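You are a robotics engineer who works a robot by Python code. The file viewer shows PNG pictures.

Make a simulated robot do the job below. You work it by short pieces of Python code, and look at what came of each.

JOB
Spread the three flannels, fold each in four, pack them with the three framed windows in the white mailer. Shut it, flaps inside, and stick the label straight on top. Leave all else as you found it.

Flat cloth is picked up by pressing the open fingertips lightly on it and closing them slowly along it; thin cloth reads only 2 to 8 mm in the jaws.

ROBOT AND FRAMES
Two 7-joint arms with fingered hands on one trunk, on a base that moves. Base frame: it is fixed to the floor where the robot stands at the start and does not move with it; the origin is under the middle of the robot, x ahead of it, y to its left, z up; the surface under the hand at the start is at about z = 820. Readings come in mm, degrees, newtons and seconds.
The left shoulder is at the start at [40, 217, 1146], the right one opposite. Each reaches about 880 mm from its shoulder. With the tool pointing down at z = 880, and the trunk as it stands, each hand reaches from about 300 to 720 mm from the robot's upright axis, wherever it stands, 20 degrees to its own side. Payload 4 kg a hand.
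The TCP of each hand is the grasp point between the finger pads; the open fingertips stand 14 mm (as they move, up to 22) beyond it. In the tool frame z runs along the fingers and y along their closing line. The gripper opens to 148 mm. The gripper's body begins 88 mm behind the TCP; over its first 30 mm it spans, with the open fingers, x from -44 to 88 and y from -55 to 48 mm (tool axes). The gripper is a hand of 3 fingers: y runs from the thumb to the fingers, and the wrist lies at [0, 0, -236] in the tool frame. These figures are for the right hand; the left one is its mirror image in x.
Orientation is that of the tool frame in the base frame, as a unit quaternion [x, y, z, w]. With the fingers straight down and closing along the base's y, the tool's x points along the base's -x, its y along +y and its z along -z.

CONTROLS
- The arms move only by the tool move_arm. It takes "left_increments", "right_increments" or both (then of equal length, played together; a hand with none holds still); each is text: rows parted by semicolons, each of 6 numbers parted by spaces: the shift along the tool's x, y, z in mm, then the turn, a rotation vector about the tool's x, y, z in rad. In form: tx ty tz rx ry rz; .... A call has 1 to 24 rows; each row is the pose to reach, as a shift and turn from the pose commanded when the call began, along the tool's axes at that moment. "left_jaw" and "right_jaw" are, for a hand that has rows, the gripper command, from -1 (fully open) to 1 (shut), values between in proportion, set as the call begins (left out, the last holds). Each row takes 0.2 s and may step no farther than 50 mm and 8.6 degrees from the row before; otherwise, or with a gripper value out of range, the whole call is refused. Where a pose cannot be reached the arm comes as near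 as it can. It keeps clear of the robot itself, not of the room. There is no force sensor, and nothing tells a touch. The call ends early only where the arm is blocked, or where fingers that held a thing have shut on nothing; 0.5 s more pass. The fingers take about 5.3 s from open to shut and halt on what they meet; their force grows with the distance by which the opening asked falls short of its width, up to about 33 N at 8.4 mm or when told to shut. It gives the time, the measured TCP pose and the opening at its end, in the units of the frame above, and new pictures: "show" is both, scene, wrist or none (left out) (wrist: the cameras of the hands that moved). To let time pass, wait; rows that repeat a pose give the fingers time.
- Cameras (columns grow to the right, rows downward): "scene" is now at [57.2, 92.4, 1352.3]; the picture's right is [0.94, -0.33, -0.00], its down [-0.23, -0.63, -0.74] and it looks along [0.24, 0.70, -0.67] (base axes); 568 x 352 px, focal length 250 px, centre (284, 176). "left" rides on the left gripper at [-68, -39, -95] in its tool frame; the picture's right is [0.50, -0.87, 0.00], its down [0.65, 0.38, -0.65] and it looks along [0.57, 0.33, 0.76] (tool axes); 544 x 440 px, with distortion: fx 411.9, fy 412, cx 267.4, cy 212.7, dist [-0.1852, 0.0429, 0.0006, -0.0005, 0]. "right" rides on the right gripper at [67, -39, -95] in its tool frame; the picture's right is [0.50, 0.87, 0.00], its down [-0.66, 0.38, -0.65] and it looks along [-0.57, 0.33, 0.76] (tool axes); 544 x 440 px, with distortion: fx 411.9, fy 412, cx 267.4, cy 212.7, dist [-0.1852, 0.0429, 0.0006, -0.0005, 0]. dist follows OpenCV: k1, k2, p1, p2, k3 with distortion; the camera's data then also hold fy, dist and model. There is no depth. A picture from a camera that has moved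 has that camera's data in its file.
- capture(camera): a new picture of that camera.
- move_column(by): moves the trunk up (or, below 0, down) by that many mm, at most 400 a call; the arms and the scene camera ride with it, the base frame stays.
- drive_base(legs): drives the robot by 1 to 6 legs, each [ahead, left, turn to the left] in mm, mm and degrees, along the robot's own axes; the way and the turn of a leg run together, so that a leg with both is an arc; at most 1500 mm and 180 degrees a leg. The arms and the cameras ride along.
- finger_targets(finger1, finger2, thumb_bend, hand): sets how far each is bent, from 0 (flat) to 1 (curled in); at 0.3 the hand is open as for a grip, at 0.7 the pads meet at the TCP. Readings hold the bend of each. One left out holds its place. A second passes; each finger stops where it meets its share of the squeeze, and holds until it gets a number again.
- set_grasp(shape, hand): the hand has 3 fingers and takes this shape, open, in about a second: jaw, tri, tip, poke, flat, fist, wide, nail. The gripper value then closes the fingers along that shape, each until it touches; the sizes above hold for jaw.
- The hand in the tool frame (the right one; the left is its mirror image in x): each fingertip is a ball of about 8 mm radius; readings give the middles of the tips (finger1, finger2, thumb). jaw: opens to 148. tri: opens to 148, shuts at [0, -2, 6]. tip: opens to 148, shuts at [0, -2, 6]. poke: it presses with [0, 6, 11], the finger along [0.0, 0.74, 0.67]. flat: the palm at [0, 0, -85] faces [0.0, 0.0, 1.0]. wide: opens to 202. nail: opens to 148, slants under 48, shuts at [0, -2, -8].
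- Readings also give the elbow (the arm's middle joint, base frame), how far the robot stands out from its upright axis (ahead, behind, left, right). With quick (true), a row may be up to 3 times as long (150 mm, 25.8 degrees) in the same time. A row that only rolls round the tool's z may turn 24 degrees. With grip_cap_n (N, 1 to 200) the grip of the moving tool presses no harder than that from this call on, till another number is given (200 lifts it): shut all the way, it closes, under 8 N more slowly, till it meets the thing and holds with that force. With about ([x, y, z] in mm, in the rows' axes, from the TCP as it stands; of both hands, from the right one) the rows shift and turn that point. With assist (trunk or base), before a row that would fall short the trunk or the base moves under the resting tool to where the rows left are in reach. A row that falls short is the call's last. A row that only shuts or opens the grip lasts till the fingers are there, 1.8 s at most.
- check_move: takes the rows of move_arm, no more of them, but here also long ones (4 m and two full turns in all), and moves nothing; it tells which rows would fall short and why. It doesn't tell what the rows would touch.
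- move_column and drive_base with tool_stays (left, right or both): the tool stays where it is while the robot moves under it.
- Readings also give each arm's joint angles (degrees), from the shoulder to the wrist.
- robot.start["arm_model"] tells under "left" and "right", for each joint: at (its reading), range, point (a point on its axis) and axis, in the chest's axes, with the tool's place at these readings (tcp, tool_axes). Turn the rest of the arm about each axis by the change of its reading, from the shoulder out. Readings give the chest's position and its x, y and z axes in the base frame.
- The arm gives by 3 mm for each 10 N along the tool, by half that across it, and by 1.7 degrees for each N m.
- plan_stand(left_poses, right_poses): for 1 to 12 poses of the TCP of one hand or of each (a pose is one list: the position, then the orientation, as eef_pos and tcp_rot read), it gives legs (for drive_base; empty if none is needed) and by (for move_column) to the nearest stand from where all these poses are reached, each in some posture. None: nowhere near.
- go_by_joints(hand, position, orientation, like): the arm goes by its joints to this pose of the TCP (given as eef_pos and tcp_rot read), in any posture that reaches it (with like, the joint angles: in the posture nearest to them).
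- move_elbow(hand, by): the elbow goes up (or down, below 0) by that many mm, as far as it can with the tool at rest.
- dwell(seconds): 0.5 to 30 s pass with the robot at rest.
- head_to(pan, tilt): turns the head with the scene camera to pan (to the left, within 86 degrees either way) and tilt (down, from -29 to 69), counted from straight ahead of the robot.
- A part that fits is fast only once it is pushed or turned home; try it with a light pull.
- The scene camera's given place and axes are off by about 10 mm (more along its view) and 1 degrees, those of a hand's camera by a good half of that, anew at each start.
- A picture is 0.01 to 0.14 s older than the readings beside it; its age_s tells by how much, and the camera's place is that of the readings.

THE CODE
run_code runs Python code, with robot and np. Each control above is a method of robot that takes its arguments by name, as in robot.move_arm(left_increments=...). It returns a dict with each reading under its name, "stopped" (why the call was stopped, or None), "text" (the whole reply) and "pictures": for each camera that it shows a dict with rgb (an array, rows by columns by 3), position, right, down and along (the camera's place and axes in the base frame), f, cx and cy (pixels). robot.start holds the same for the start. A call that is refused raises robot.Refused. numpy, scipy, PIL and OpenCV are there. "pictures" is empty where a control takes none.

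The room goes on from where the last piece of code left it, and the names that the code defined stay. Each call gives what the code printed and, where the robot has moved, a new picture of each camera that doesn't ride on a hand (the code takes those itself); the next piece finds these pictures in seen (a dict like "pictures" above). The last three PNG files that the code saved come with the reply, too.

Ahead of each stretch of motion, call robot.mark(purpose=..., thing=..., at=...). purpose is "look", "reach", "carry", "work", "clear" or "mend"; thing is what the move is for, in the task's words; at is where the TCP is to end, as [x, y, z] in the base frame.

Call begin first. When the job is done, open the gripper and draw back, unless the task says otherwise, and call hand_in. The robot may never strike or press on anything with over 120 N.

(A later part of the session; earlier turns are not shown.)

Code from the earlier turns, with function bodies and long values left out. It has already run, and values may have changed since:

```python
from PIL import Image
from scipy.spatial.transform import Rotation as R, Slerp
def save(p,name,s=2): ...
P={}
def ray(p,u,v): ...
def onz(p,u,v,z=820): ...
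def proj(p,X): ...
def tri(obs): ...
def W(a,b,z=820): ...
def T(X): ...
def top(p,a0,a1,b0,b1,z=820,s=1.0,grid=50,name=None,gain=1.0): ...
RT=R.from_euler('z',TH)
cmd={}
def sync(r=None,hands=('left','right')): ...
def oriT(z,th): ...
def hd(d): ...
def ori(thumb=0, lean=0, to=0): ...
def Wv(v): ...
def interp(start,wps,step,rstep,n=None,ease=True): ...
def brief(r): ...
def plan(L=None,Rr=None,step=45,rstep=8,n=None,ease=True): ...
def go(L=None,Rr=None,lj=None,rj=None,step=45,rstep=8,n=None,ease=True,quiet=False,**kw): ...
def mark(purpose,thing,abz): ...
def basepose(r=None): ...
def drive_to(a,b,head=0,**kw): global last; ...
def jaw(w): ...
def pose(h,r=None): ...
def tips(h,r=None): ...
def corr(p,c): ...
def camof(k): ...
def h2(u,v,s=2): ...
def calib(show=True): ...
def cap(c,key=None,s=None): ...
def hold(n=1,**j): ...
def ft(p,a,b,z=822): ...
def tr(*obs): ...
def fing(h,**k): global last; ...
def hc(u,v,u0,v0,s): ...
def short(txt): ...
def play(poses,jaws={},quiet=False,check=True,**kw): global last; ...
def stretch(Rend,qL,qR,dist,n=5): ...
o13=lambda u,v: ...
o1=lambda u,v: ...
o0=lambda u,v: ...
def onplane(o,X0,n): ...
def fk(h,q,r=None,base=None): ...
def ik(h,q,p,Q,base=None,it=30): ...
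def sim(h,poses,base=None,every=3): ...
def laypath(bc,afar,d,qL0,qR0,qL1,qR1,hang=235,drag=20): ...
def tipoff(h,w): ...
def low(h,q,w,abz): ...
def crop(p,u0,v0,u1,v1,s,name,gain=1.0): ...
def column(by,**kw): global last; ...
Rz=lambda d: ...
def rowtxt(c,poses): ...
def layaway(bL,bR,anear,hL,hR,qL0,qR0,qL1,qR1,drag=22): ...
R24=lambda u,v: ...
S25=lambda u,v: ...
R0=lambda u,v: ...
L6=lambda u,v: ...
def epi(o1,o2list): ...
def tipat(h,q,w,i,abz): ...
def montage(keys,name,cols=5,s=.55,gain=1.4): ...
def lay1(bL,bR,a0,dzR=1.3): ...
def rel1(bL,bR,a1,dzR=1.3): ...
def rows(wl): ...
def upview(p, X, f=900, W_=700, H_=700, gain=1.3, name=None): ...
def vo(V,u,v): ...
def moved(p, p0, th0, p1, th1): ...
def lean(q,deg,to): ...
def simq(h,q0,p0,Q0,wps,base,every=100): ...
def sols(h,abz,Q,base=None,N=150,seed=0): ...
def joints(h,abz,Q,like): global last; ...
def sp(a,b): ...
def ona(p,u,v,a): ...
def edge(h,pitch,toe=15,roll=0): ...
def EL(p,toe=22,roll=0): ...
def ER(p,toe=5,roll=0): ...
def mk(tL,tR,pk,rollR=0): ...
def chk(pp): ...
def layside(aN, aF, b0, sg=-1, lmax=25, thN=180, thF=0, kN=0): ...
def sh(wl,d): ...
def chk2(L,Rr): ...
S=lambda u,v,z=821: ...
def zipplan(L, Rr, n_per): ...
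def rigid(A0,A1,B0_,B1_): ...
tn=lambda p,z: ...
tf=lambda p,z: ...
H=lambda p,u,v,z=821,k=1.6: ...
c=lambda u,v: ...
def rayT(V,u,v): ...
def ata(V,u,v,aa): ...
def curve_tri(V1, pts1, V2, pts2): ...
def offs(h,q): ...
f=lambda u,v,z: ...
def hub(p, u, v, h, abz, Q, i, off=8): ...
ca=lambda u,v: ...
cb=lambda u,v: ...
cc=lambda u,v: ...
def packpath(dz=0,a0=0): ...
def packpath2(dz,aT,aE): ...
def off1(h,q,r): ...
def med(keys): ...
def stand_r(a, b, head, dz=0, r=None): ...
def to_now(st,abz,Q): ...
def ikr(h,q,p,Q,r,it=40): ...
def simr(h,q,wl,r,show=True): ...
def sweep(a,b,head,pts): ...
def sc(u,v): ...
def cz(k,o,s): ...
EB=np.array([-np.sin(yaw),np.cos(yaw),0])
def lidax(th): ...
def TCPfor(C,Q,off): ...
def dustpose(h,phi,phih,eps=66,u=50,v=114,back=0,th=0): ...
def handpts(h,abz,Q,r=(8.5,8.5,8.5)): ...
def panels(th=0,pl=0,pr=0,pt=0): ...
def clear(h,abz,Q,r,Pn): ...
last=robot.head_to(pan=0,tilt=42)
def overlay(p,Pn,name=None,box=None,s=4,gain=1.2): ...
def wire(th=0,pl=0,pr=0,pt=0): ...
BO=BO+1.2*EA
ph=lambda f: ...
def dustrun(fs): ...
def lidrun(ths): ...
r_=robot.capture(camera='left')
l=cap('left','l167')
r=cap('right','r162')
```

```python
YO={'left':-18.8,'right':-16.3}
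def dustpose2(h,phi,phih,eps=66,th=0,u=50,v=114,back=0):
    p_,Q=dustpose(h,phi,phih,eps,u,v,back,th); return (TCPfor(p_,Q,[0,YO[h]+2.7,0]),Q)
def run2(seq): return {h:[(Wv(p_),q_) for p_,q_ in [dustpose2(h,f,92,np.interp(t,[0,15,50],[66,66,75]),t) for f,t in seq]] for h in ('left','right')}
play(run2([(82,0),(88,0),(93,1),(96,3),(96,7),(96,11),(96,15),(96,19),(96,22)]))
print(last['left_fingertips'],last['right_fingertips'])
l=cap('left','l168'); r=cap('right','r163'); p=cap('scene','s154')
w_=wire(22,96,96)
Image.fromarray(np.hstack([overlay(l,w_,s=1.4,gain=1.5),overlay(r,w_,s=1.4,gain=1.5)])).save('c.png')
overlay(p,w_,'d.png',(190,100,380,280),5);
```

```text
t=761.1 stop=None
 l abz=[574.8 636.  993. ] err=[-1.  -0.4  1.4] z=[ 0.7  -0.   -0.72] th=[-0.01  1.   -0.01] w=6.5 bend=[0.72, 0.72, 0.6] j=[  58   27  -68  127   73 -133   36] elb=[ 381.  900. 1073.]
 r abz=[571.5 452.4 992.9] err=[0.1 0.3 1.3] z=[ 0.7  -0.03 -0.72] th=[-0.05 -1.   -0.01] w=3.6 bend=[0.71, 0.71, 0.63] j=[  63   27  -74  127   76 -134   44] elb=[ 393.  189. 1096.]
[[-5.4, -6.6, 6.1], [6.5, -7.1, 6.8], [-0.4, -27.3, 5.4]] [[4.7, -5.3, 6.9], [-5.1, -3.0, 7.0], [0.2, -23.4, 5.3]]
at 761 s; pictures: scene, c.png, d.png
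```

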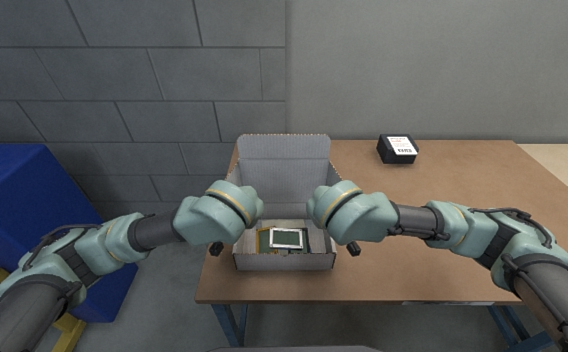

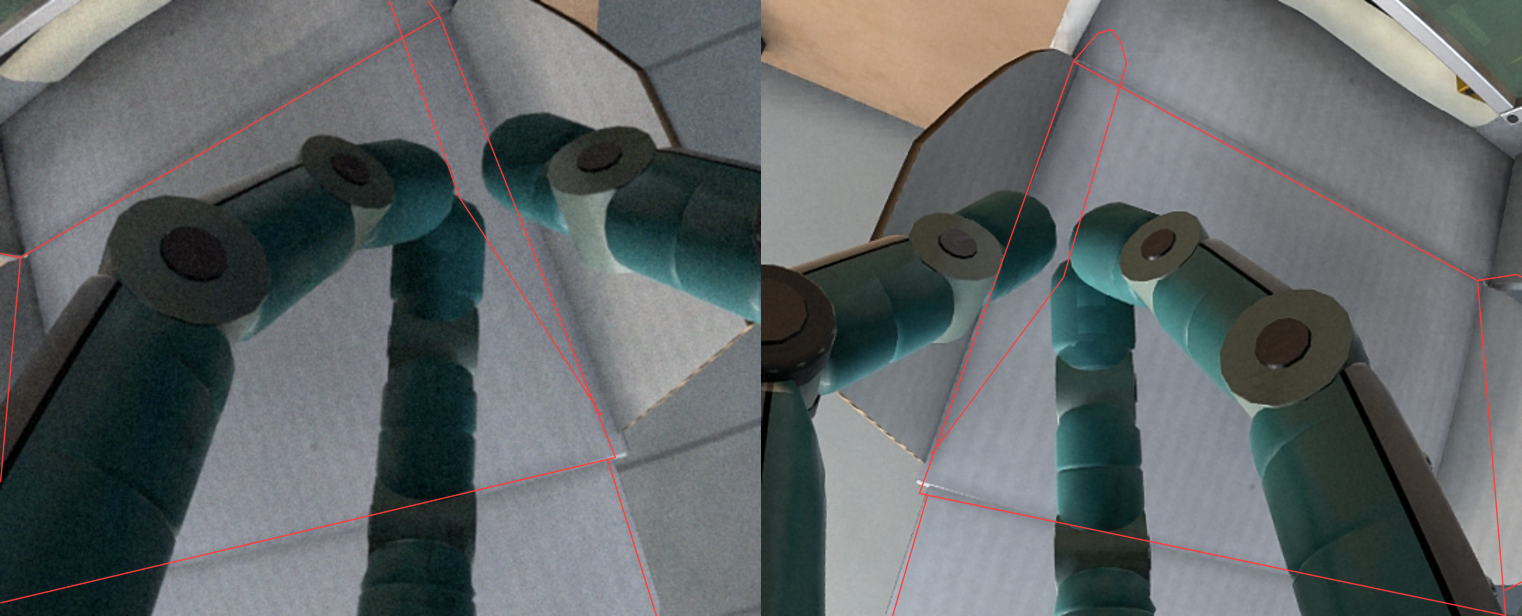

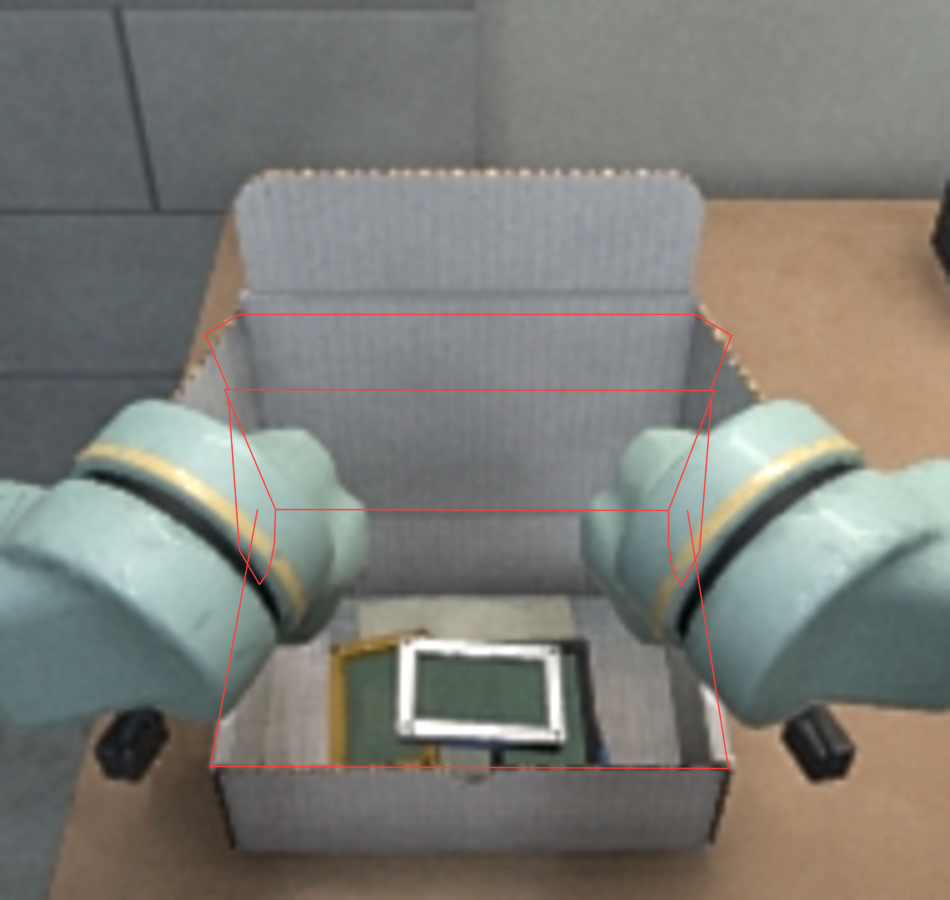

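```python
from scipy.optimize import least_squares
def flappt(s,th,phi,u,v):
    ev,n=lidax(th); f=np.radians(phi); return BO+s*115*EB+v*ev+u*(s*EB*np.cos(f)+n*np.sin(f))
def px(p,u,v,s=1.4,off=0): return np.array([(u-off+.5)/s-.5,(v+.5)/s-.5])
l,r=P['l168'],P['r163']
def res(x):
    th,pl,pr=x; o=[]
    o+=list(proj(l,Wv(flappt(1,th,pl,67,71)))-px(l,643,68))
    o+=list(proj(l,Wv(flappt(1,th,pl,0,153)))-px(l,625,430))
    o+=list(proj(l,Wv(flappt(1,th,pl,68,130)))-px(l,755,322))
    o+=list(proj(r,Wv(flappt(-1,th,pr,67,71)))-px(r,916,142,off=761))
    o+=list(proj(r,Wv(flappt(-1,th,pr,0,153)))-px(r,925,462,off=761))
    return o
f_=least_squares(res,[0,50,50]); print(f_.x.round(1),np.round(f_.fun,0))
th0,pl0,pr0=f_.x
w_=wire(th0,pl0,pr0)
Image.fromarray(np.hstack([overlay(l,w_,s=1.4,gain=1.5),overlay(r,w_,s=1.4,gain=1.5)])).save('c.png')
overlay(P['s154'],w_,'d.png',(190,100,380,280),5);
```

```text
[ 0.8 53.6 62.3] [ -1.   4. -15.  -9.  -5. -15.  -0.   1.  -2. -10.]
at 761 s; pictures: c.png, d.png
```

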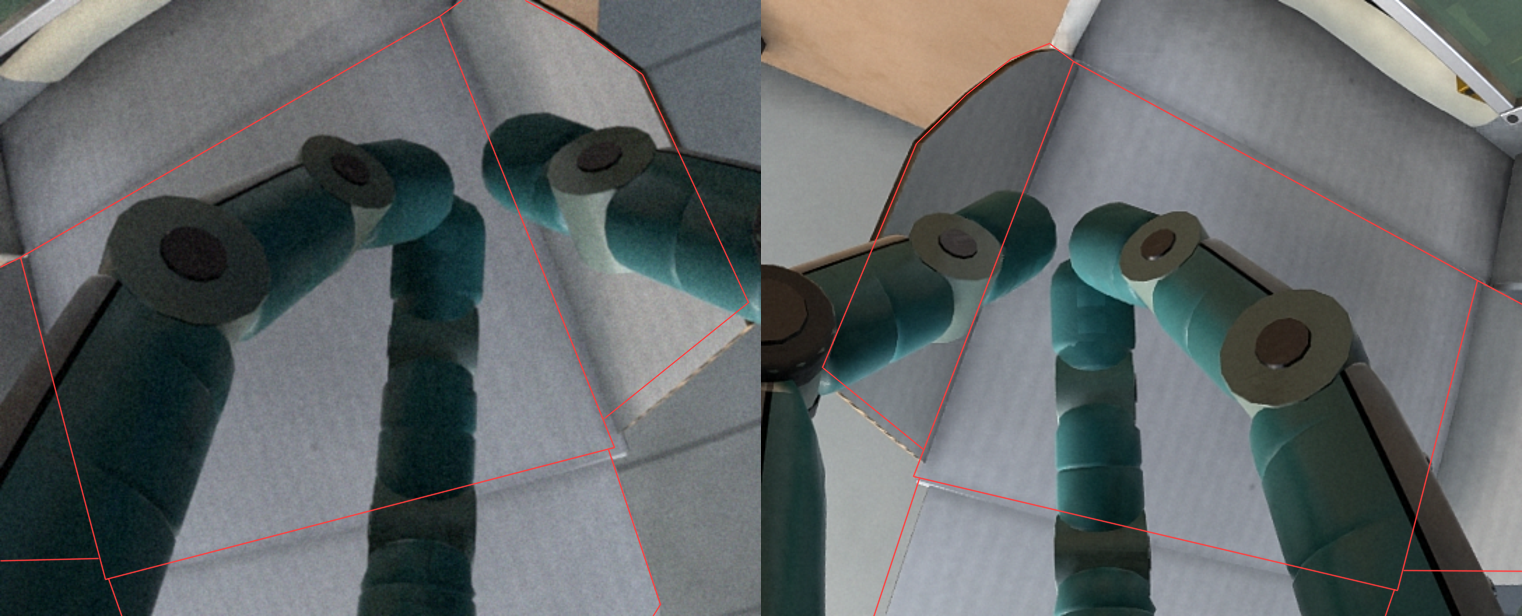

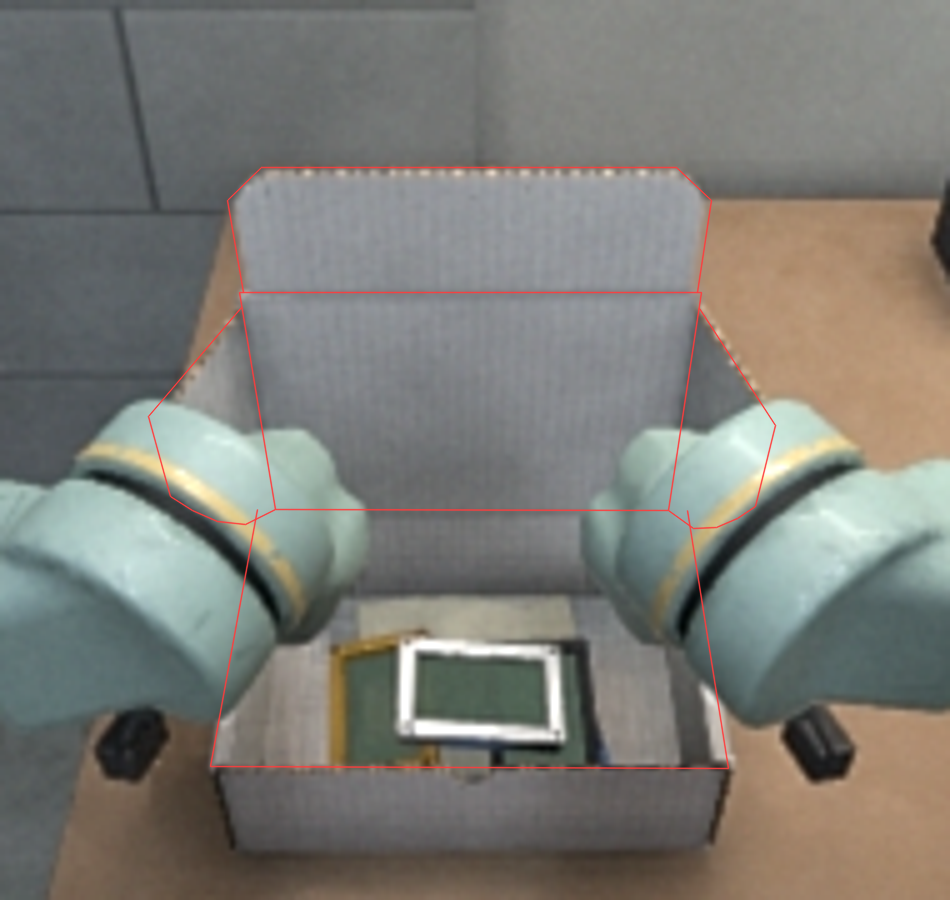

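```python
def tuckpose(phi,phih,th=0,d=57,y=-10,toe=15,back=0,h='right'):
    ev,n=lidax(th); et=lambda f:ev*np.cos(np.radians(f))+n*np.sin(np.radians(f)); out=lambda f:ev*np.sin(np.radians(f))-n*np.cos(np.radians(f))
    s=1 if h=='left' else -1; t=np.radians(toe)
    z=-(np.cos(t)*et(phih)+np.sin(t)*s*EB); Q=oriT(z,out(phih))
    return (TCPfor(BO+163*ev+d*et(phi)+y*EB,Q,[0,-2.7,6+back]),Q)
def straddle(h,th=0,out=0,bk=0,up=0,lean=25,fw=0,r=40,uA=42,vB=140,oA=6.3,nB=-10):
    s=1 if h=='left' else -1; ev,n=lidax(th); eo=s*EB
    z=-(ev+np.tan(np.radians(lean))*eo+np.tan(np.radians(fw))*n); z/=np.linalg.norm(z)
    best=None
    for ang in np.arange(10,80,.25):
        Q=oriT(z,-n*np.cos(np.radians(ang))+eo*np.sin(np.radians(ang))); o=(RT.inv()*Q).apply(tipoff(h,2*(r-8.5)))
        e=abs((o[0]-o[1])@n-(uA-nB))
        if best is None or e<best[0]: best=(e,Q,o,ang)
    _,Q,o,ang=best; dAB=o[0]-o[1]
    Bp=BO+vB*ev+nB*n+(115+oA-dAB@eo)*eo
    return (Bp-o[1]+out*eo-bk*n+up*ev,Q)
def inlid(X,th,s=1):
    ev,n=lidax(th); d=np.array(X)-BO; return np.round([d@(s*EB),d@n,d@ev],1)
for th in (0,25,52):
    p_,Q=straddle('left',th); o=(RT.inv()*Q).apply(tipoff('left',63))
    print(th,p_.round(),[inlid(p_+x,th) for x in o],clear('left',p_,Q,(40,)*3,panels(th,95,95,42)))
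p_,Q=straddle('left',0,60,8,20); print('pre',p_.round(),clear('left',p_,Q,(40,)*3,panels(0,54,62,42)))
tk=[tuckpose(0,20,back=40),tuckpose(0,20),tuckpose(35,42),tuckpose(70,62),tuckpose(100,80)]
for (p_,Q),f in zip(tk,(0,0,35,70,100)): print(p_.round(),clear('right',p_,Q,(10,)*3,panels(0,54,62,f)))
simr('right',last['right_joint angles'],tk+[straddle('right',0,60,8,20),straddle('right',0),straddle('right',25),straddle('right',52)],last)
simr('left',last['left_joint angles'],[straddle('left',0,60,8,20),straddle('left',0),straddle('left',25),straddle('left',52)],last);
```

```text
0 [ 666.  660. 1029.] [array([121.3,  42.1, 120.7]), array([ 79.9, -10. , 140. ]), array([141.5, -23.5, 111.3])] {'lid': (0, 15), 'tuck': (3, 20), 'dustL': (0, 0), 'dustR': (179, 20), 'front': (164, 5), 'sides': (105, 30)}
25 [ 611.  661. 1016.] [array([121.3,  42.1, 120.7]), array([ 79.9, -10. , 140. ]), array([141.5, -23.5, 111.3])] {'lid': (0, 15), 'tuck': (3, 20), 'dustL': (0, 0), 'dustR': (179, 20), 'front': (104, 5), 'sides': (82, 0)}
52 [565. 662. 977.] [array([121.3,  42.1, 120.7]), array([ 79.9, -10. , 140. ]), array([141.5, -23.5, 111.3])] {'lid': (0, 15), 'tuck': (3, 20), 'dustL': (0, 0), 'dustR': (179, 20), 'front': (36, 5), 'sides': (28, 5)}
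pre [ 675.  720. 1049.] {'lid': (21, 16), 'tuck': (22, 16), 'dustL': (21, 15), 'dustR': (241, 20), 'front': (192, 0), 'sides': (142, 0)}
[ 648.  522. 1161.] {'lid': (81, 0), 'tuck': (14, 30), 'dustL': (155, 15), 'dustR': (118, 5), 'front': (280, 5), 'sides': (256, 5)}
[ 661.  532. 1125.] {'lid': (43, 0), 'tuck': (-4, 0), 'dustL': (123, 20), 'dustR': (95, 5), 'front': (256, 5), 'sides': (225, 5)}
[ 627.  533. 1112.] {'lid': (44, 0), 'tuck': (-3, 30), 'dustL': (123, 20), 'dustR': (96, 5), 'front': (225, 5), 'sides': (210, 5)}
[ 606.  533. 1083.] {'lid': (46, 0), 'tuck': (-3, 30), 'dustL': (122, 20), 'dustR': (91, 10), 'front': (179, 10), 'sides': (175, 10)}
[ 603.  533. 1051.] {'lid': (45, 30), 'tuck': (-3, 15), 'dustL': (120, 20), 'dustR': (82, 10), 'front': (128, 45), 'sides': (136, 10)}
r [ 648.  522. 1161.] q [  88   16  -60   85  113 -120  -77] e0 sh [  87.  325. 1241.] elb [ 445.  249. 1243.] wr [ 568.  463. 1375.]
r [ 661.  532. 1125.] q [  83   14  -60   83  107 -117  -81] e0 sh [  87.  325. 1241.] elb [ 447.  262. 1215.] wr [ 582.  473. 1338.]
r [ 627.  533. 1112.] q [  75   20  -63  112   83 -114  -70] e0 sh [  87.  325. 1241.] elb [ 431.  225. 1165.] wr [ 473.  475. 1281.]
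r [ 606.  533. 1083.] q [  64   22  -70  126   50 -112  -69] e0 sh [  87.  325. 1241.] elb [ 404.  214. 1095.] wr [ 403.  477. 1190.]
r [ 603.  533. 1051.] q [  56   24  -83  124   13 -100  -69] e0 sh [  87.  325. 1241.] elb [ 376.  200. 1053.] wr [ 378.  477. 1091.]
r [ 667.  366. 1049.] q [  75   27  -51   63  127 -123  -56] e0 sh [  87.  325. 1241.] elb [ 415.  177. 1175.] wr [ 665.  267. 1263.]
r [ 660.  427. 1029.] q [  73   23  -52   67  122 -118  -52] e0 sh [  87.  325. 1241.] elb [ 422.  204. 1157.] wr [ 658.  327. 1243.]
r [ 606.  428. 1016.] q [  56   35  -46  109   94 -103  -47] e0 sh [  87.  325. 1241.] elb [ 358.  135. 1084.] wr [ 513.  330. 1210.]
r [560. 429. 977.] q [ 29  37 -40 131  50 -84 -57] e0 sh [  87.  325. 1241.] elb [255. 120. 988.] wr [ 389.  333. 1109.]
l [ 675.  720. 1049.] q [  77   27  -53   58  128 -122  -62] e0 sh [  88.  758. 1242.] elb [ 421.  899. 1186.] wr [ 678.  819. 1263.]
l [ 666.  660. 1029.] q [  75   23  -54   63  123 -117  -58] e0 sh [  88.  758. 1242.] elb [ 426.  877. 1168.] wr [ 668.  760. 1243.]
l [ 611.  661. 1016.] q [ 57  36 -47 107  96 -99 -53] e0 sh [  88.  758. 1242.] elb [ 358.  956. 1094.] wr [ 524.  763. 1210.]
l [565. 662. 977.] q [ 30  40 -39 129  52 -78 -62] e0 sh [  88.  758. 1242.] elb [ 254.  979. 1001.] wr [ 399.  766. 1109.]
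at 761 s; pictures: none, as the robot has not moved
```

```python
mark('mend','white mailer front flap',tuckpose(0,20)[0])
def blend(h,pts,Q,ts):
    s_=Slerp([0,1],R.concatenate([cmd[h][1],Q])); return [(np.array(p_,float),s_(t)) for p_,t in zip(pts,ts)]
preL=straddle('left',0,62,8,18,fw=-4); preT=tuckpose(0,20,back=38)
L=blend('left',[(555,655,1040),(570,740,1075),(640,755,1070),preL[0]],preL[1],(.15,.5,.85,1))
Rr=blend('right',[(555,470,1060),(575,505,1150),(625,518,1178),preT[0]],preT[1],(.2,.6,.9,1))
pp=plan(L,Rr); Pn=panels(0,54,62,0)
for h in pp: print(h,[min(v[0] for v in clear(h,T(p_),q_,((40 if h=='left' else 27),)*3,Pn).values()) for p_,q_ in pp[h]])
play(pp,{'left':jaw(63),'right':jaw(36)})
print(last['left_fingertips'],last['right_fingertips'])
l=cap('left','l169'); r=cap('right','r164'); w_=wire(0,54,62,0)
Image.fromarray(np.hstack([overlay(l,w_,s=1.4,gain=1.5),overlay(r,w_,s=1.4,gain=1.5)])).save('c.png')
```

```text
left [33, 38, 38, 41, 46, 49, 50, 46, 45, 46, 40, 23, 21]
right [32, 39, 57, 70, 74, 66, 61, 55, 45, 38, 37, 25, 17]
t=765.0 stop=None
 l abz=[ 675.6  719.6 1049.3] err=[-0.1 -1.2  1.1] z=[-0.07 -0.42 -0.91] th=[ 0.68  0.65 -0.35] w=63.2 bend=[0.53, 0.53, 0.53] j=[  76   23  -46   54  130 -133  -57] elb=[ 428.  883. 1181.]
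 r abz=[ 649.4  521.6 1160.4] err=[ 1.  -0.7  1.4] z=[ 0.33  0.25 -0.91] th=[ 0.94 -0.02  0.34] w=36.4 bend=[0.6, 0.6, 0.61] j=[  82   12  -48   86  115 -136  -70] elb=[ 447.  274. 1208.]
[[-34.1, 20.1, 6.7], [34.1, 19.7, 6.3], [-0.4, -39.4, 5.6]] [[22.9, 13.1, 5.6], [-22.1, 12.4, 6.4], [0.0, -26.1, 6.1]]
at 765 s; pictures: scene, c.png
```

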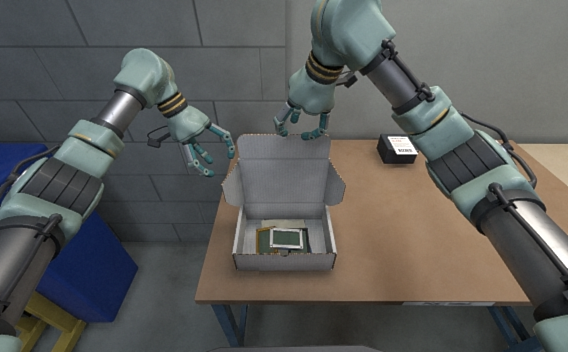

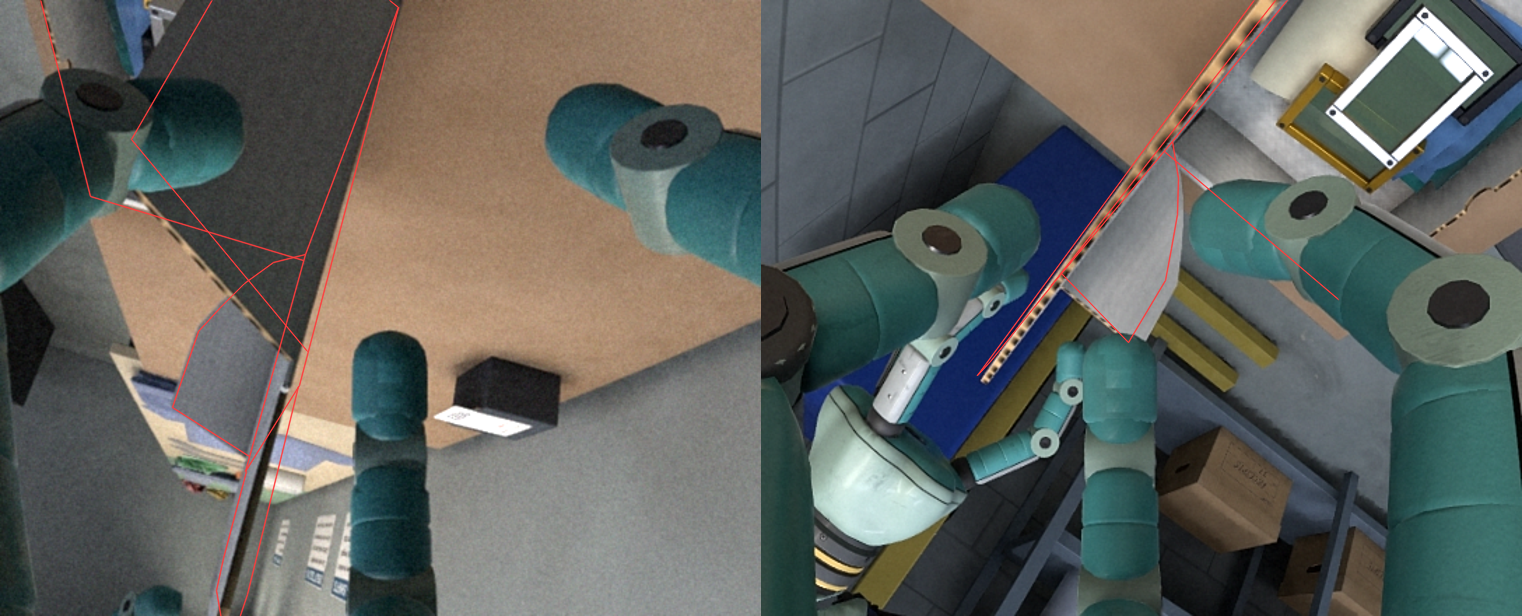

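```python
go(None,[tuckpose(0,20,th=.8,d=55)+(15,)])
hold(1,rj=1,grip_cap_n=10)
print(last['right_fingertips'])
r=cap('right','r165'); overlay(r,wire(.8,54,62,0),'c.png',s=1.5,gain=1.5);
```

```text
t=766.7 stop=None
 l abz=[ 675.8  719.8 1049.4] err=[ 0.  -0.9  1.2] z=[-0.07 -0.42 -0.91] th=[ 0.68  0.65 -0.35] w=63.2 bend=[0.53, 0.53, 0.53] j=[  77   23  -46   54  130 -133  -57] elb=[ 428.  883. 1181.]
 r abz=[ 658.9  531.8 1123.8] err=[ 0.8 -0.1  1.4] z=[ 0.35  0.25 -0.9 ] th=[ 0.93 -0.02  0.35] w=36.4 bend=[0.6, 0.6, 0.61] j=[  76   10  -46   86  106 -134  -75] elb=[ 444.  285. 1175.]
t=769.1 stop=None
 l abz=[ 675.7  719.8 1049.4] err=[-0.  -1.   1.2] z=[-0.07 -0.42 -0.91] th=[ 0.68  0.65 -0.35] w=63.2 bend=[0.53, 0.53, 0.53] j=[  77   23  -46   54  130 -133  -57] elb=[ 428.  883. 1181.]
 r abz=[ 658.1  531.8 1123.4] err=[ 0.  -0.1  1. ] z=[ 0.35  0.25 -0.9 ] th=[ 0.94 -0.02  0.35] w=4.4 bend=[0.71, 0.71, 0.68] j=[  76   10  -46   86  107 -134  -74] elb=[ 445.  285. 1175.]
[[5.5, 4.9, 4.7], [-6.0, 4.0, 4.6], [0.2, -11.0, 6.4]]
at 769 s; pictures: scene, c.png
```

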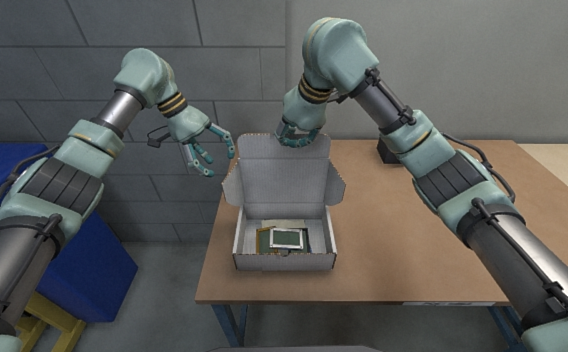

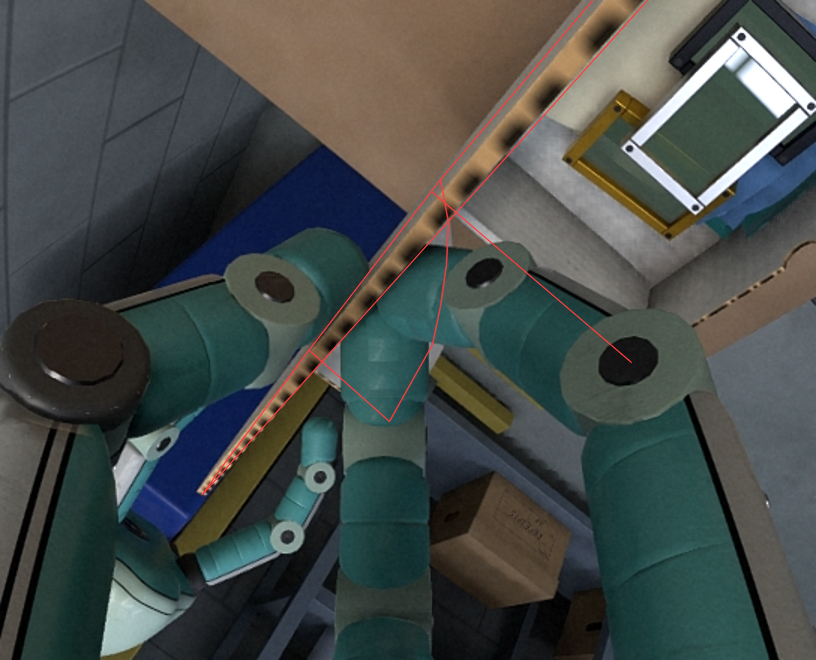

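```python
mark('work','white mailer front flap',tuckpose(104,84)[0])
pht=lambda f:np.interp(f,[0,35,70,104],[20,44,66,84])
def tuckrun(fs): return {'right':[(Wv(p_),q_) for p_,q_ in [tuckpose(f,pht(f),th=.8,d=55) for f in fs]]}
play(tuckrun([4,12,21,30,39,48,54]))
r=cap('right','r166'); l=cap('left','l170'); p=cap('scene','s155'); w_=wire(.8,54,62,54)
Image.fromarray(np.hstack([overlay(l,w_,s=1.4,gain=1.5),overlay(r,w_,s=1.4,gain=1.5)])).save('c.png')
overlay(p,w_,'d.png',(190,100,380,280),5);
```

```text
t=771.1 stop=None
 l abz=[ 674.8  719.9 1049.4] err=[-1.  -0.9  1.2] z=[-0.07 -0.42 -0.9 ] th=[ 0.68  0.65 -0.35] w=63.2 bend=[0.53, 0.53, 0.53] j=[  77   23  -46   53  129 -133  -58] elb=[ 428.  881. 1182.]
 r abz=[ 609.9  531.9 1103.6] err=[-2.3 -1.1  8. ] z=[ 0.82  0.24 -0.52] th=[ 0.54 -0.02  0.84] w=5.5 bend=[0.72, 0.71, 0.68] j=[  55   14  -50  125   60 -125  -79] elb=[ 391.  258. 1051.]
at 771 s; pictures: scene, c.png, d.png
```

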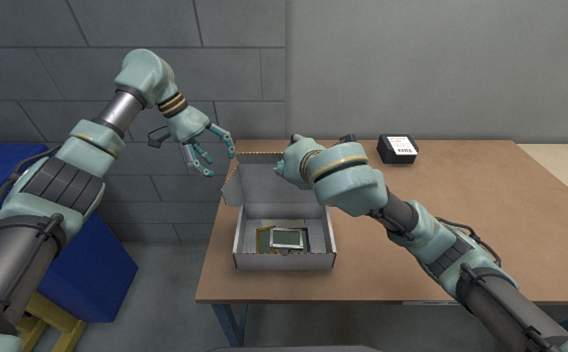

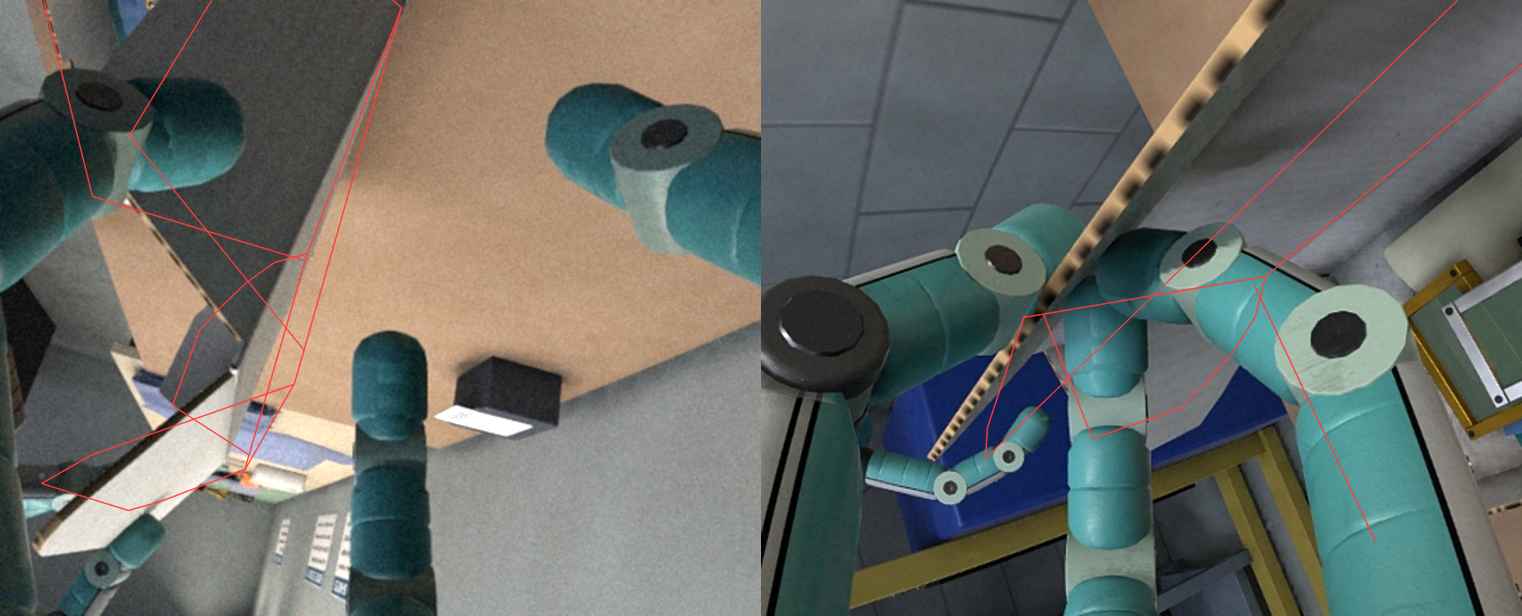

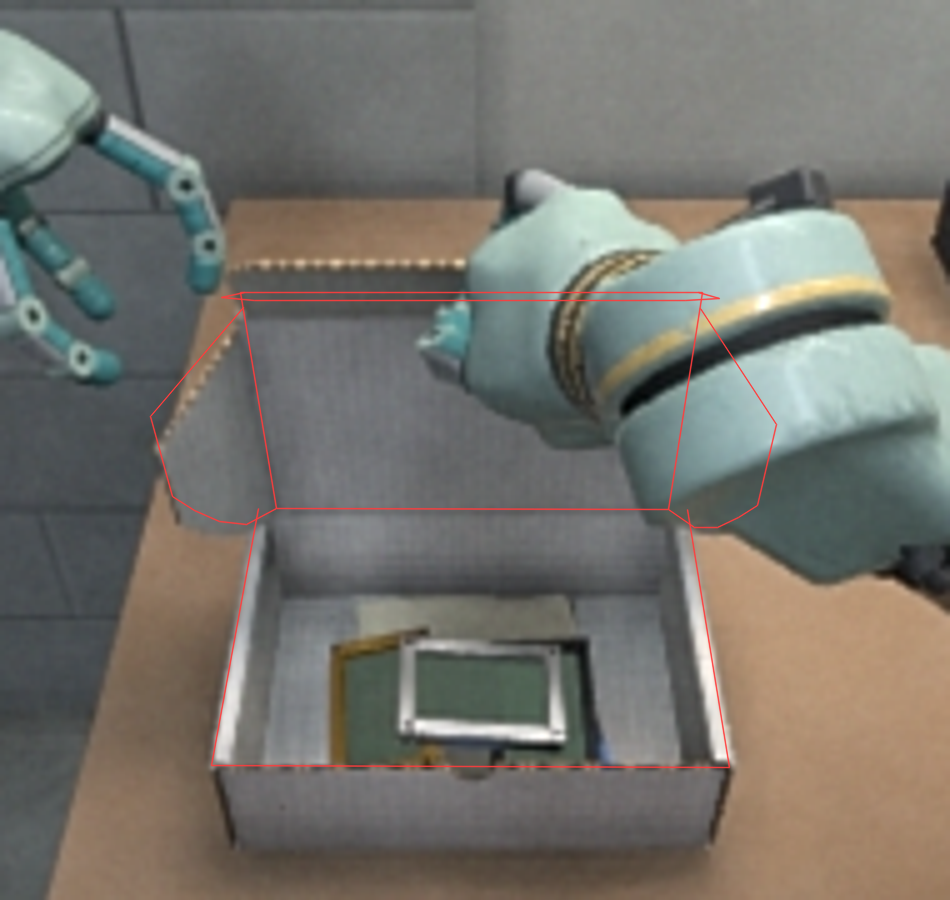

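```python
print(last['text'])
l=P['l170']
def tuckpt(th,phi,d,y):
    ev,n=lidax(th); f=np.radians(phi); return BO+163*ev+d*(ev*np.cos(f)+n*np.sin(f))+y*EB
crop(l,0,200,260,440,4,'c.png',1.6)
for th,pt in [(6,35),(8,32),(7,38)]:
    print(th,pt,[ (proj(l,Wv(x))*1.4).round() for x in (tuckpt(th,pt,0,113),tuckpt(th,pt,66,100),tuckpt(th,pt,0,-113),flappt(1,th,54,0,156))])
w_=wire(7,56,62,35)
Image.fromarray(np.hstack([overlay(l,w_,s=1.4,gain=1.5),overlay(P['r166'],w_,s=1.4,gain=1.5)])).save('e.png')
overlay(P['s155'],w_,'d.png',(190,100,380,280),5);
```

```text
time: 771.1
left_eef_pos: [320.4, 933.2, 1049.4]
left_tcp_rot: [0.962, -0.164, 0.09, 0.199]
left_gripper_width: 63.2
left_shape: jaw
left_bend: [0.53, 0.53, 0.53]
left_fingertips: [[-34.1, 20.1, 6.7], [34.1, 19.7, 6.3], [-0.4, -39.4, 5.6]]
left_joint angles: [76.6, 22.8, -46.2, 53.3, 129.4, -132.6, -57.6]
left_elbow: [29.0, 979.0, 1182.0]
right_eef_pos: [338.3, 735.2, 1103.6]
right_tcp_rot: [0.758, -0.429, 0.167, -0.462]
right_gripper_width: 5.5
right_shape: jaw
right_bend: [0.72, 0.71, 0.68]
right_fingertips: [[4.0, 2.3, 4.1], [-6.3, 1.4, 3.7], [-0.3, -14.4, 7.4]]
right_joint angles: [55.0, 14.4, -50.2, 125.2, 59.6, -124.9, -78.7]
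right_elbow: [251.0, 396.0, 1051.0]
right joints allow a turn about the tool's z of: [100.0, -160.0]
trunk travel left (down, up): [-411.0, 95.0]
robot x, y, heading: [-177.8, 515.0, 24.3]
stands out: [700.0, 280.0, 420.0, 360.0]
chest position: [-176.9, 517.9, 1240.3]
chest axes: [[0.9131, 0.4078, -0.0033], [-0.4078, 0.9131, -0.0005], [0.0028, 0.0018, 1.0]]
head pan, tilt: [0.0, 42.0]
6 35 [array([241., 366.]), array([ 33., 508.]), array([221., 461.]), array([251., 342.])]
8 32 [array([222., 358.]), array([ 16., 503.]), array([213., 458.]), array([233., 334.])]
7 38 [array([231., 362.]), array([ 15., 488.]), array([217., 460.]), array([242., 338.])]
at 771 s; pictures: c.png, e.png, d.png
```

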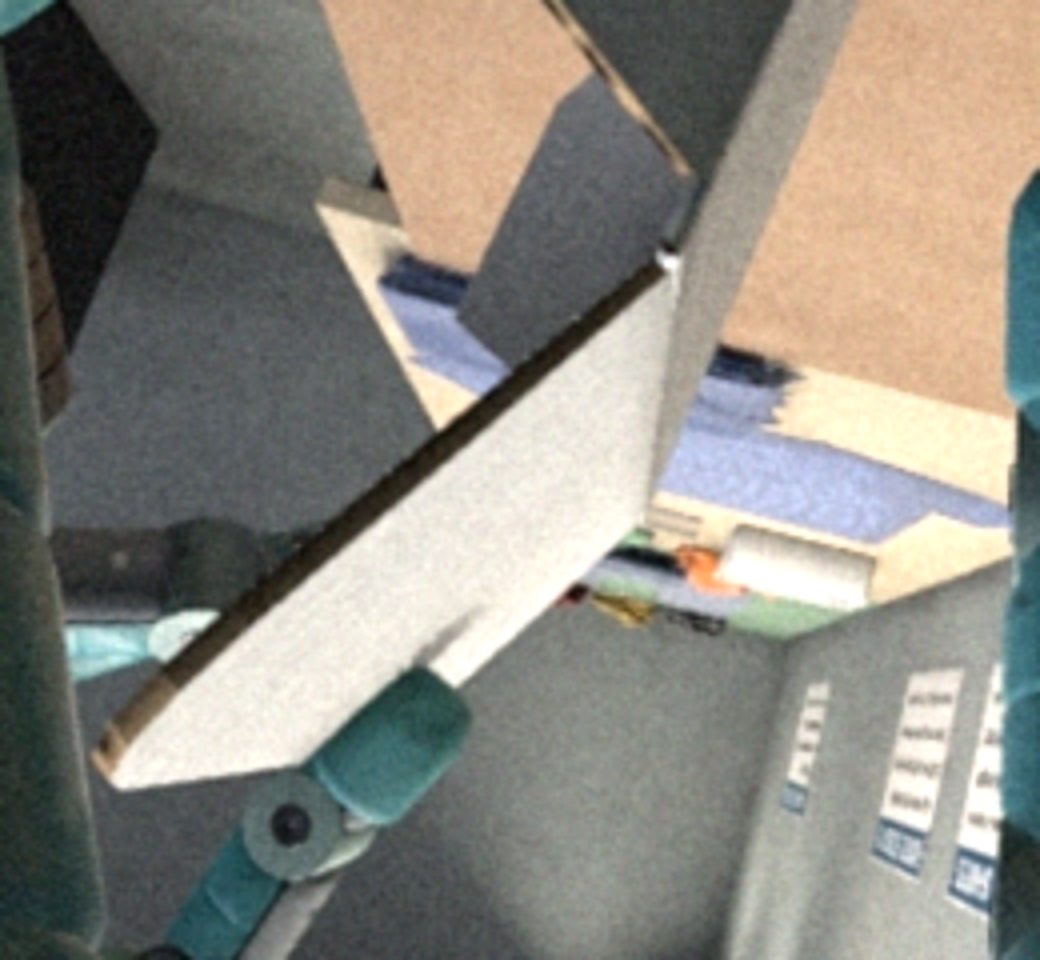

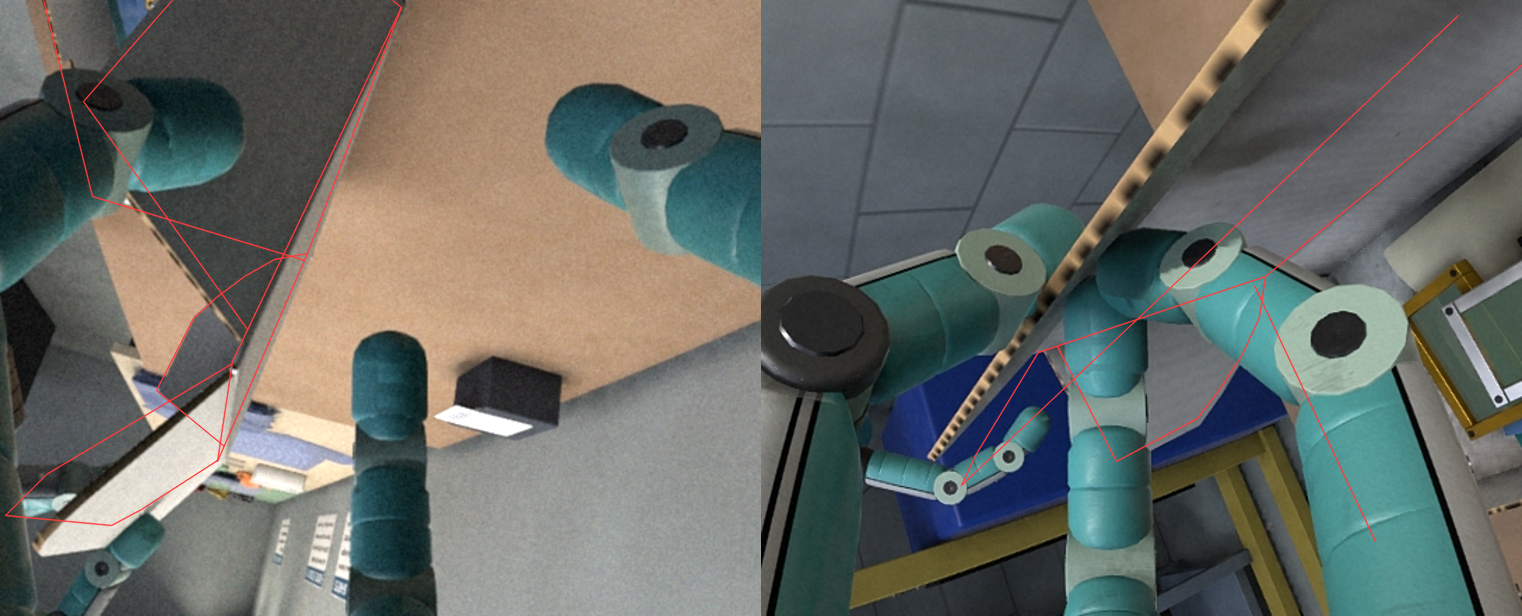

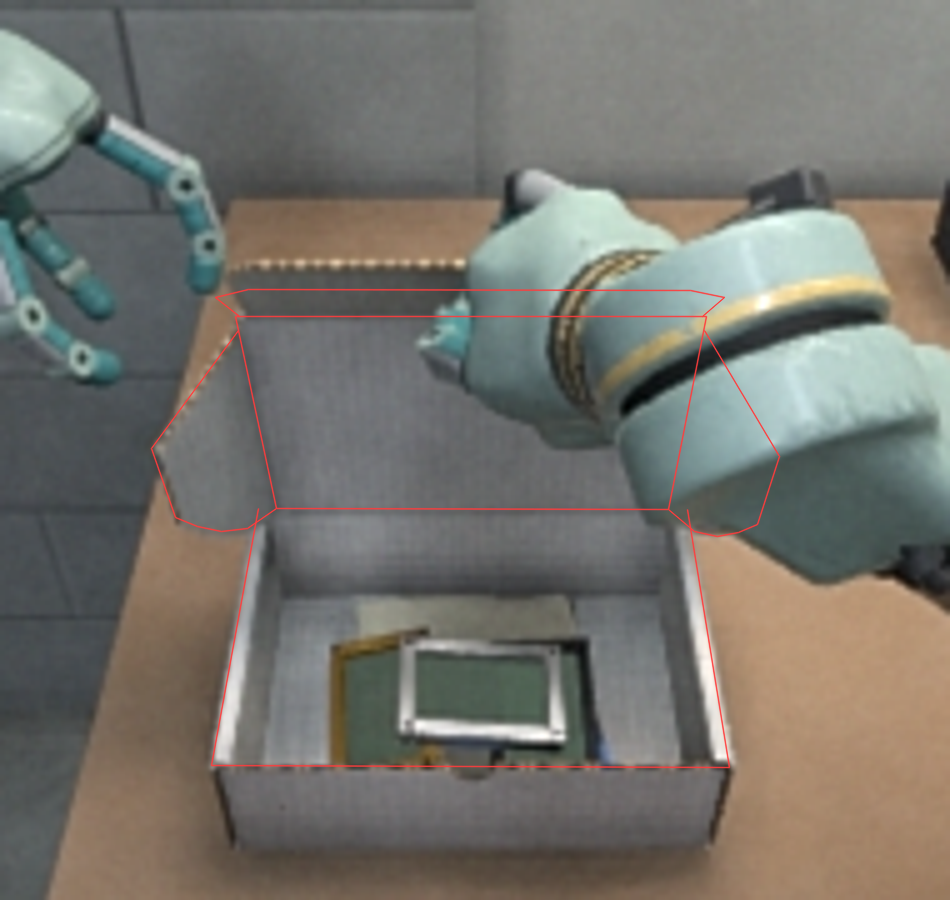

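```python
def tuckrun(fs,d=53,th=0): return {'right':[(Wv(p_),q_) for p_,q_ in [tuckpose(f,pht(f),th=th,d=d) for f in fs]]}
play(tuckrun([59,65,71,77,81]))
print(last['right_fingertips'])
def tuckfit(l,uv_c,uv_t):
    f_=least_squares(lambda x:np.r_[proj(l,Wv(tuckpt(x[0],x[1],0,113)))-uv_c,proj(l,Wv(tuckpt(x[0],x[1],68,101)))-uv_t],[3,50]); return f_.x.round(1),f_.fun.round()
r=cap('right','r167'); l=cap('left','l171'); p=cap('scene','s156'); w_=wire(3,56,62,65)
Image.fromarray(np.hstack([overlay(l,w_,s=1.4,gain=1.5),overlay(r,w_,s=1.4,gain=1.5)])).save('c.png')
overlay(p,w_,'d.png',(190,100,380,280),5);
```

```text
t=772.5 stop=None
 l abz=[ 675.1  719.9 1049.4] err=[-0.6 -0.9  1.2] z=[-0.07 -0.42 -0.9 ] th=[ 0.68  0.65 -0.35] w=63.2 bend=[0.53, 0.53, 0.53] j=[  77   23  -46   54  130 -133  -58] elb=[ 428.  882. 1182.]
 r abz=[ 605.1  532.3 1076.7] err=[-2.  -0.8  6.2] z=[ 0.93  0.24 -0.29] th=[ 0.3  -0.01  0.95] w=4.4 bend=[0.71, 0.71, 0.68] j=[  48   20  -62  128   28 -106  -85] elb=[ 360.  230. 1018.]
[[5.6, 2.1, 5.0], [-5.4, 1.9, 4.2], [-0.2, -11.9, 6.0]]
at 772 s; pictures: scene, c.png, d.png
```

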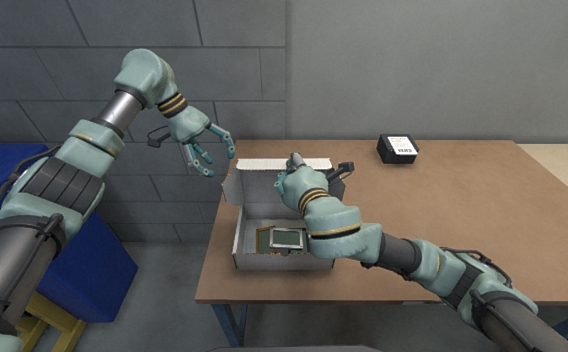

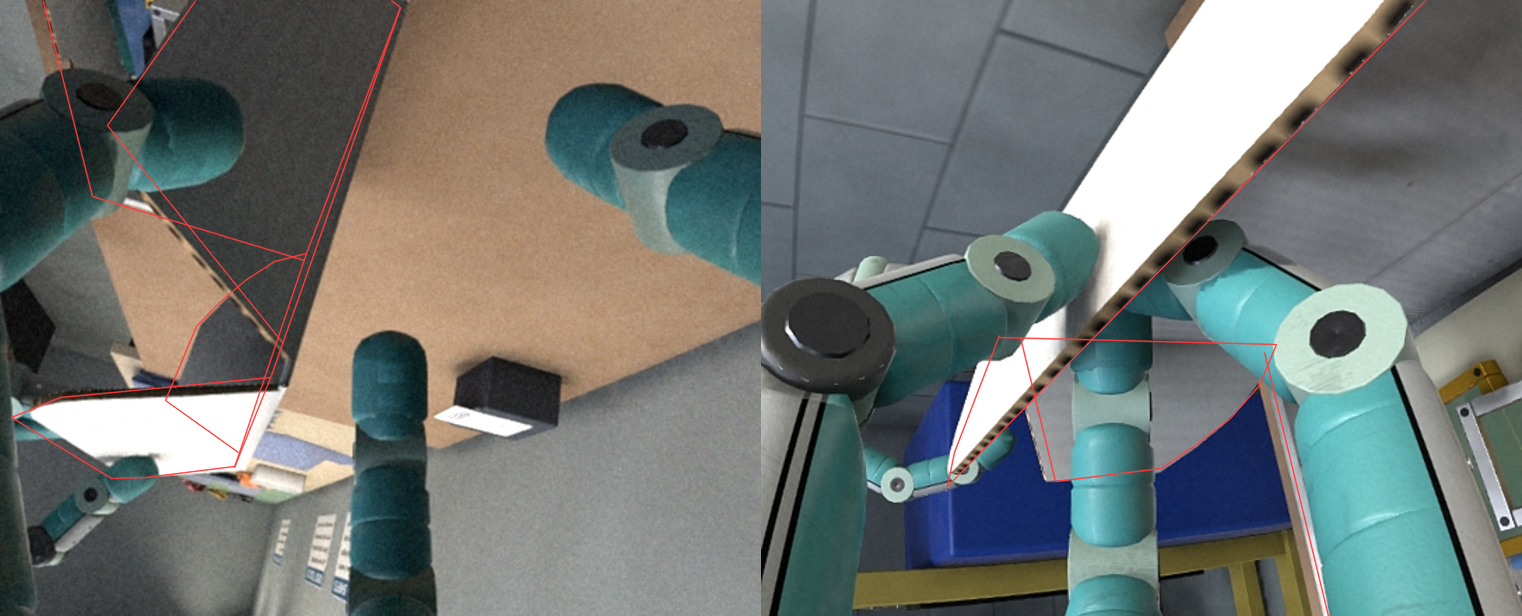

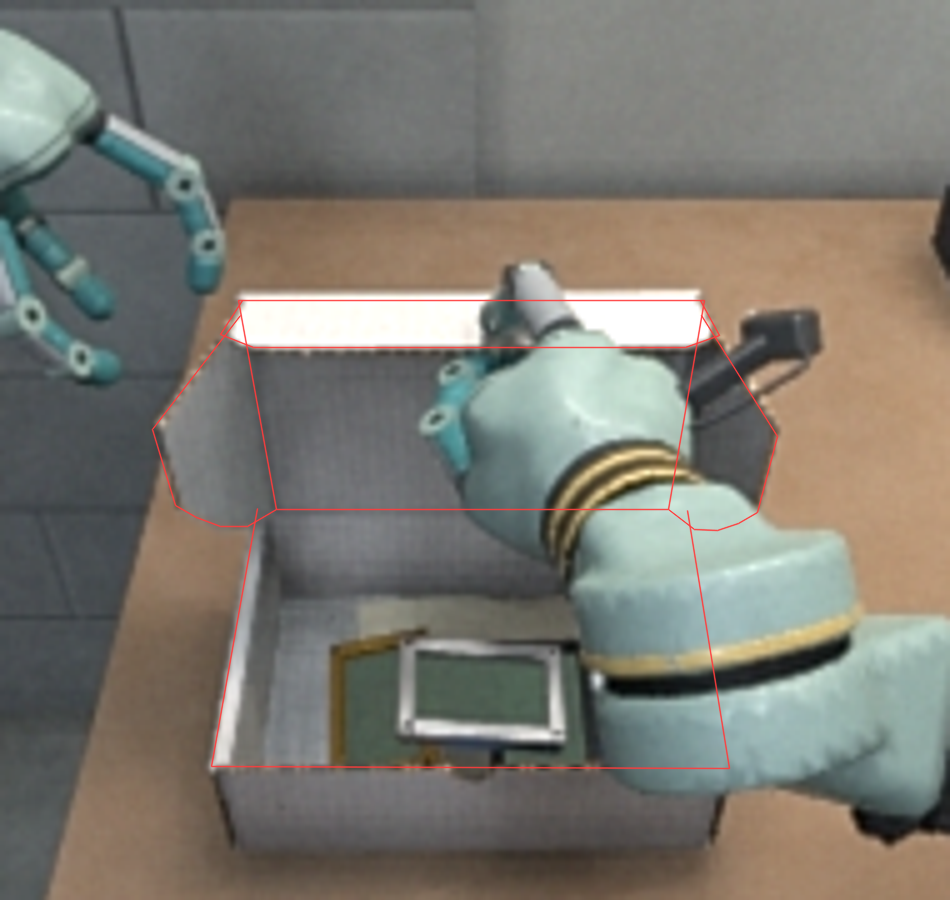

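```python
pht=lambda f:np.interp(f,[0,35,70,104,122],[20,44,66,85,95])
play(tuckrun([86,94,102,110,117,121],th=1))
print(last['right_fingertips'])
r=cap('right','r168'); l=cap('left','l172'); p=cap('scene','s157'); w_=wire(1,56,62,110)
Image.fromarray(np.hstack([overlay(l,w_,s=1.4,gain=1.5),overlay(r,w_,s=1.4,gain=1.5)])).save('c.png')
overlay(p,w_,'d.png',(190,100,380,280),5);
```

```text
t=774.0 stop=None
 l abz=[ 675.2  719.5 1049.4] err=[-0.6 -1.3  1.2] z=[-0.07 -0.42 -0.91] th=[ 0.67  0.65 -0.35] w=63.2 bend=[0.53, 0.53, 0.53] j=[  77   23  -46   54  130 -133  -58] elb=[ 428.  882. 1182.]
 r abz=[ 610.6  532.5 1037.9] err=[-1.8 -0.5  6.2] z=[0.97 0.23 0.1 ] th=[-0.1  -0.    0.99] w=4.2 bend=[0.71, 0.71, 0.68] j=[ 43  24 -78 116 -22 -82 -75] elb=[326. 204. 993.]
[[6.3, 3.5, 5.6], [-6.0, 3.1, 5.6], [-0.2, -11.9, 6.0]]
at 774 s; pictures: scene, c.png, d.png
```

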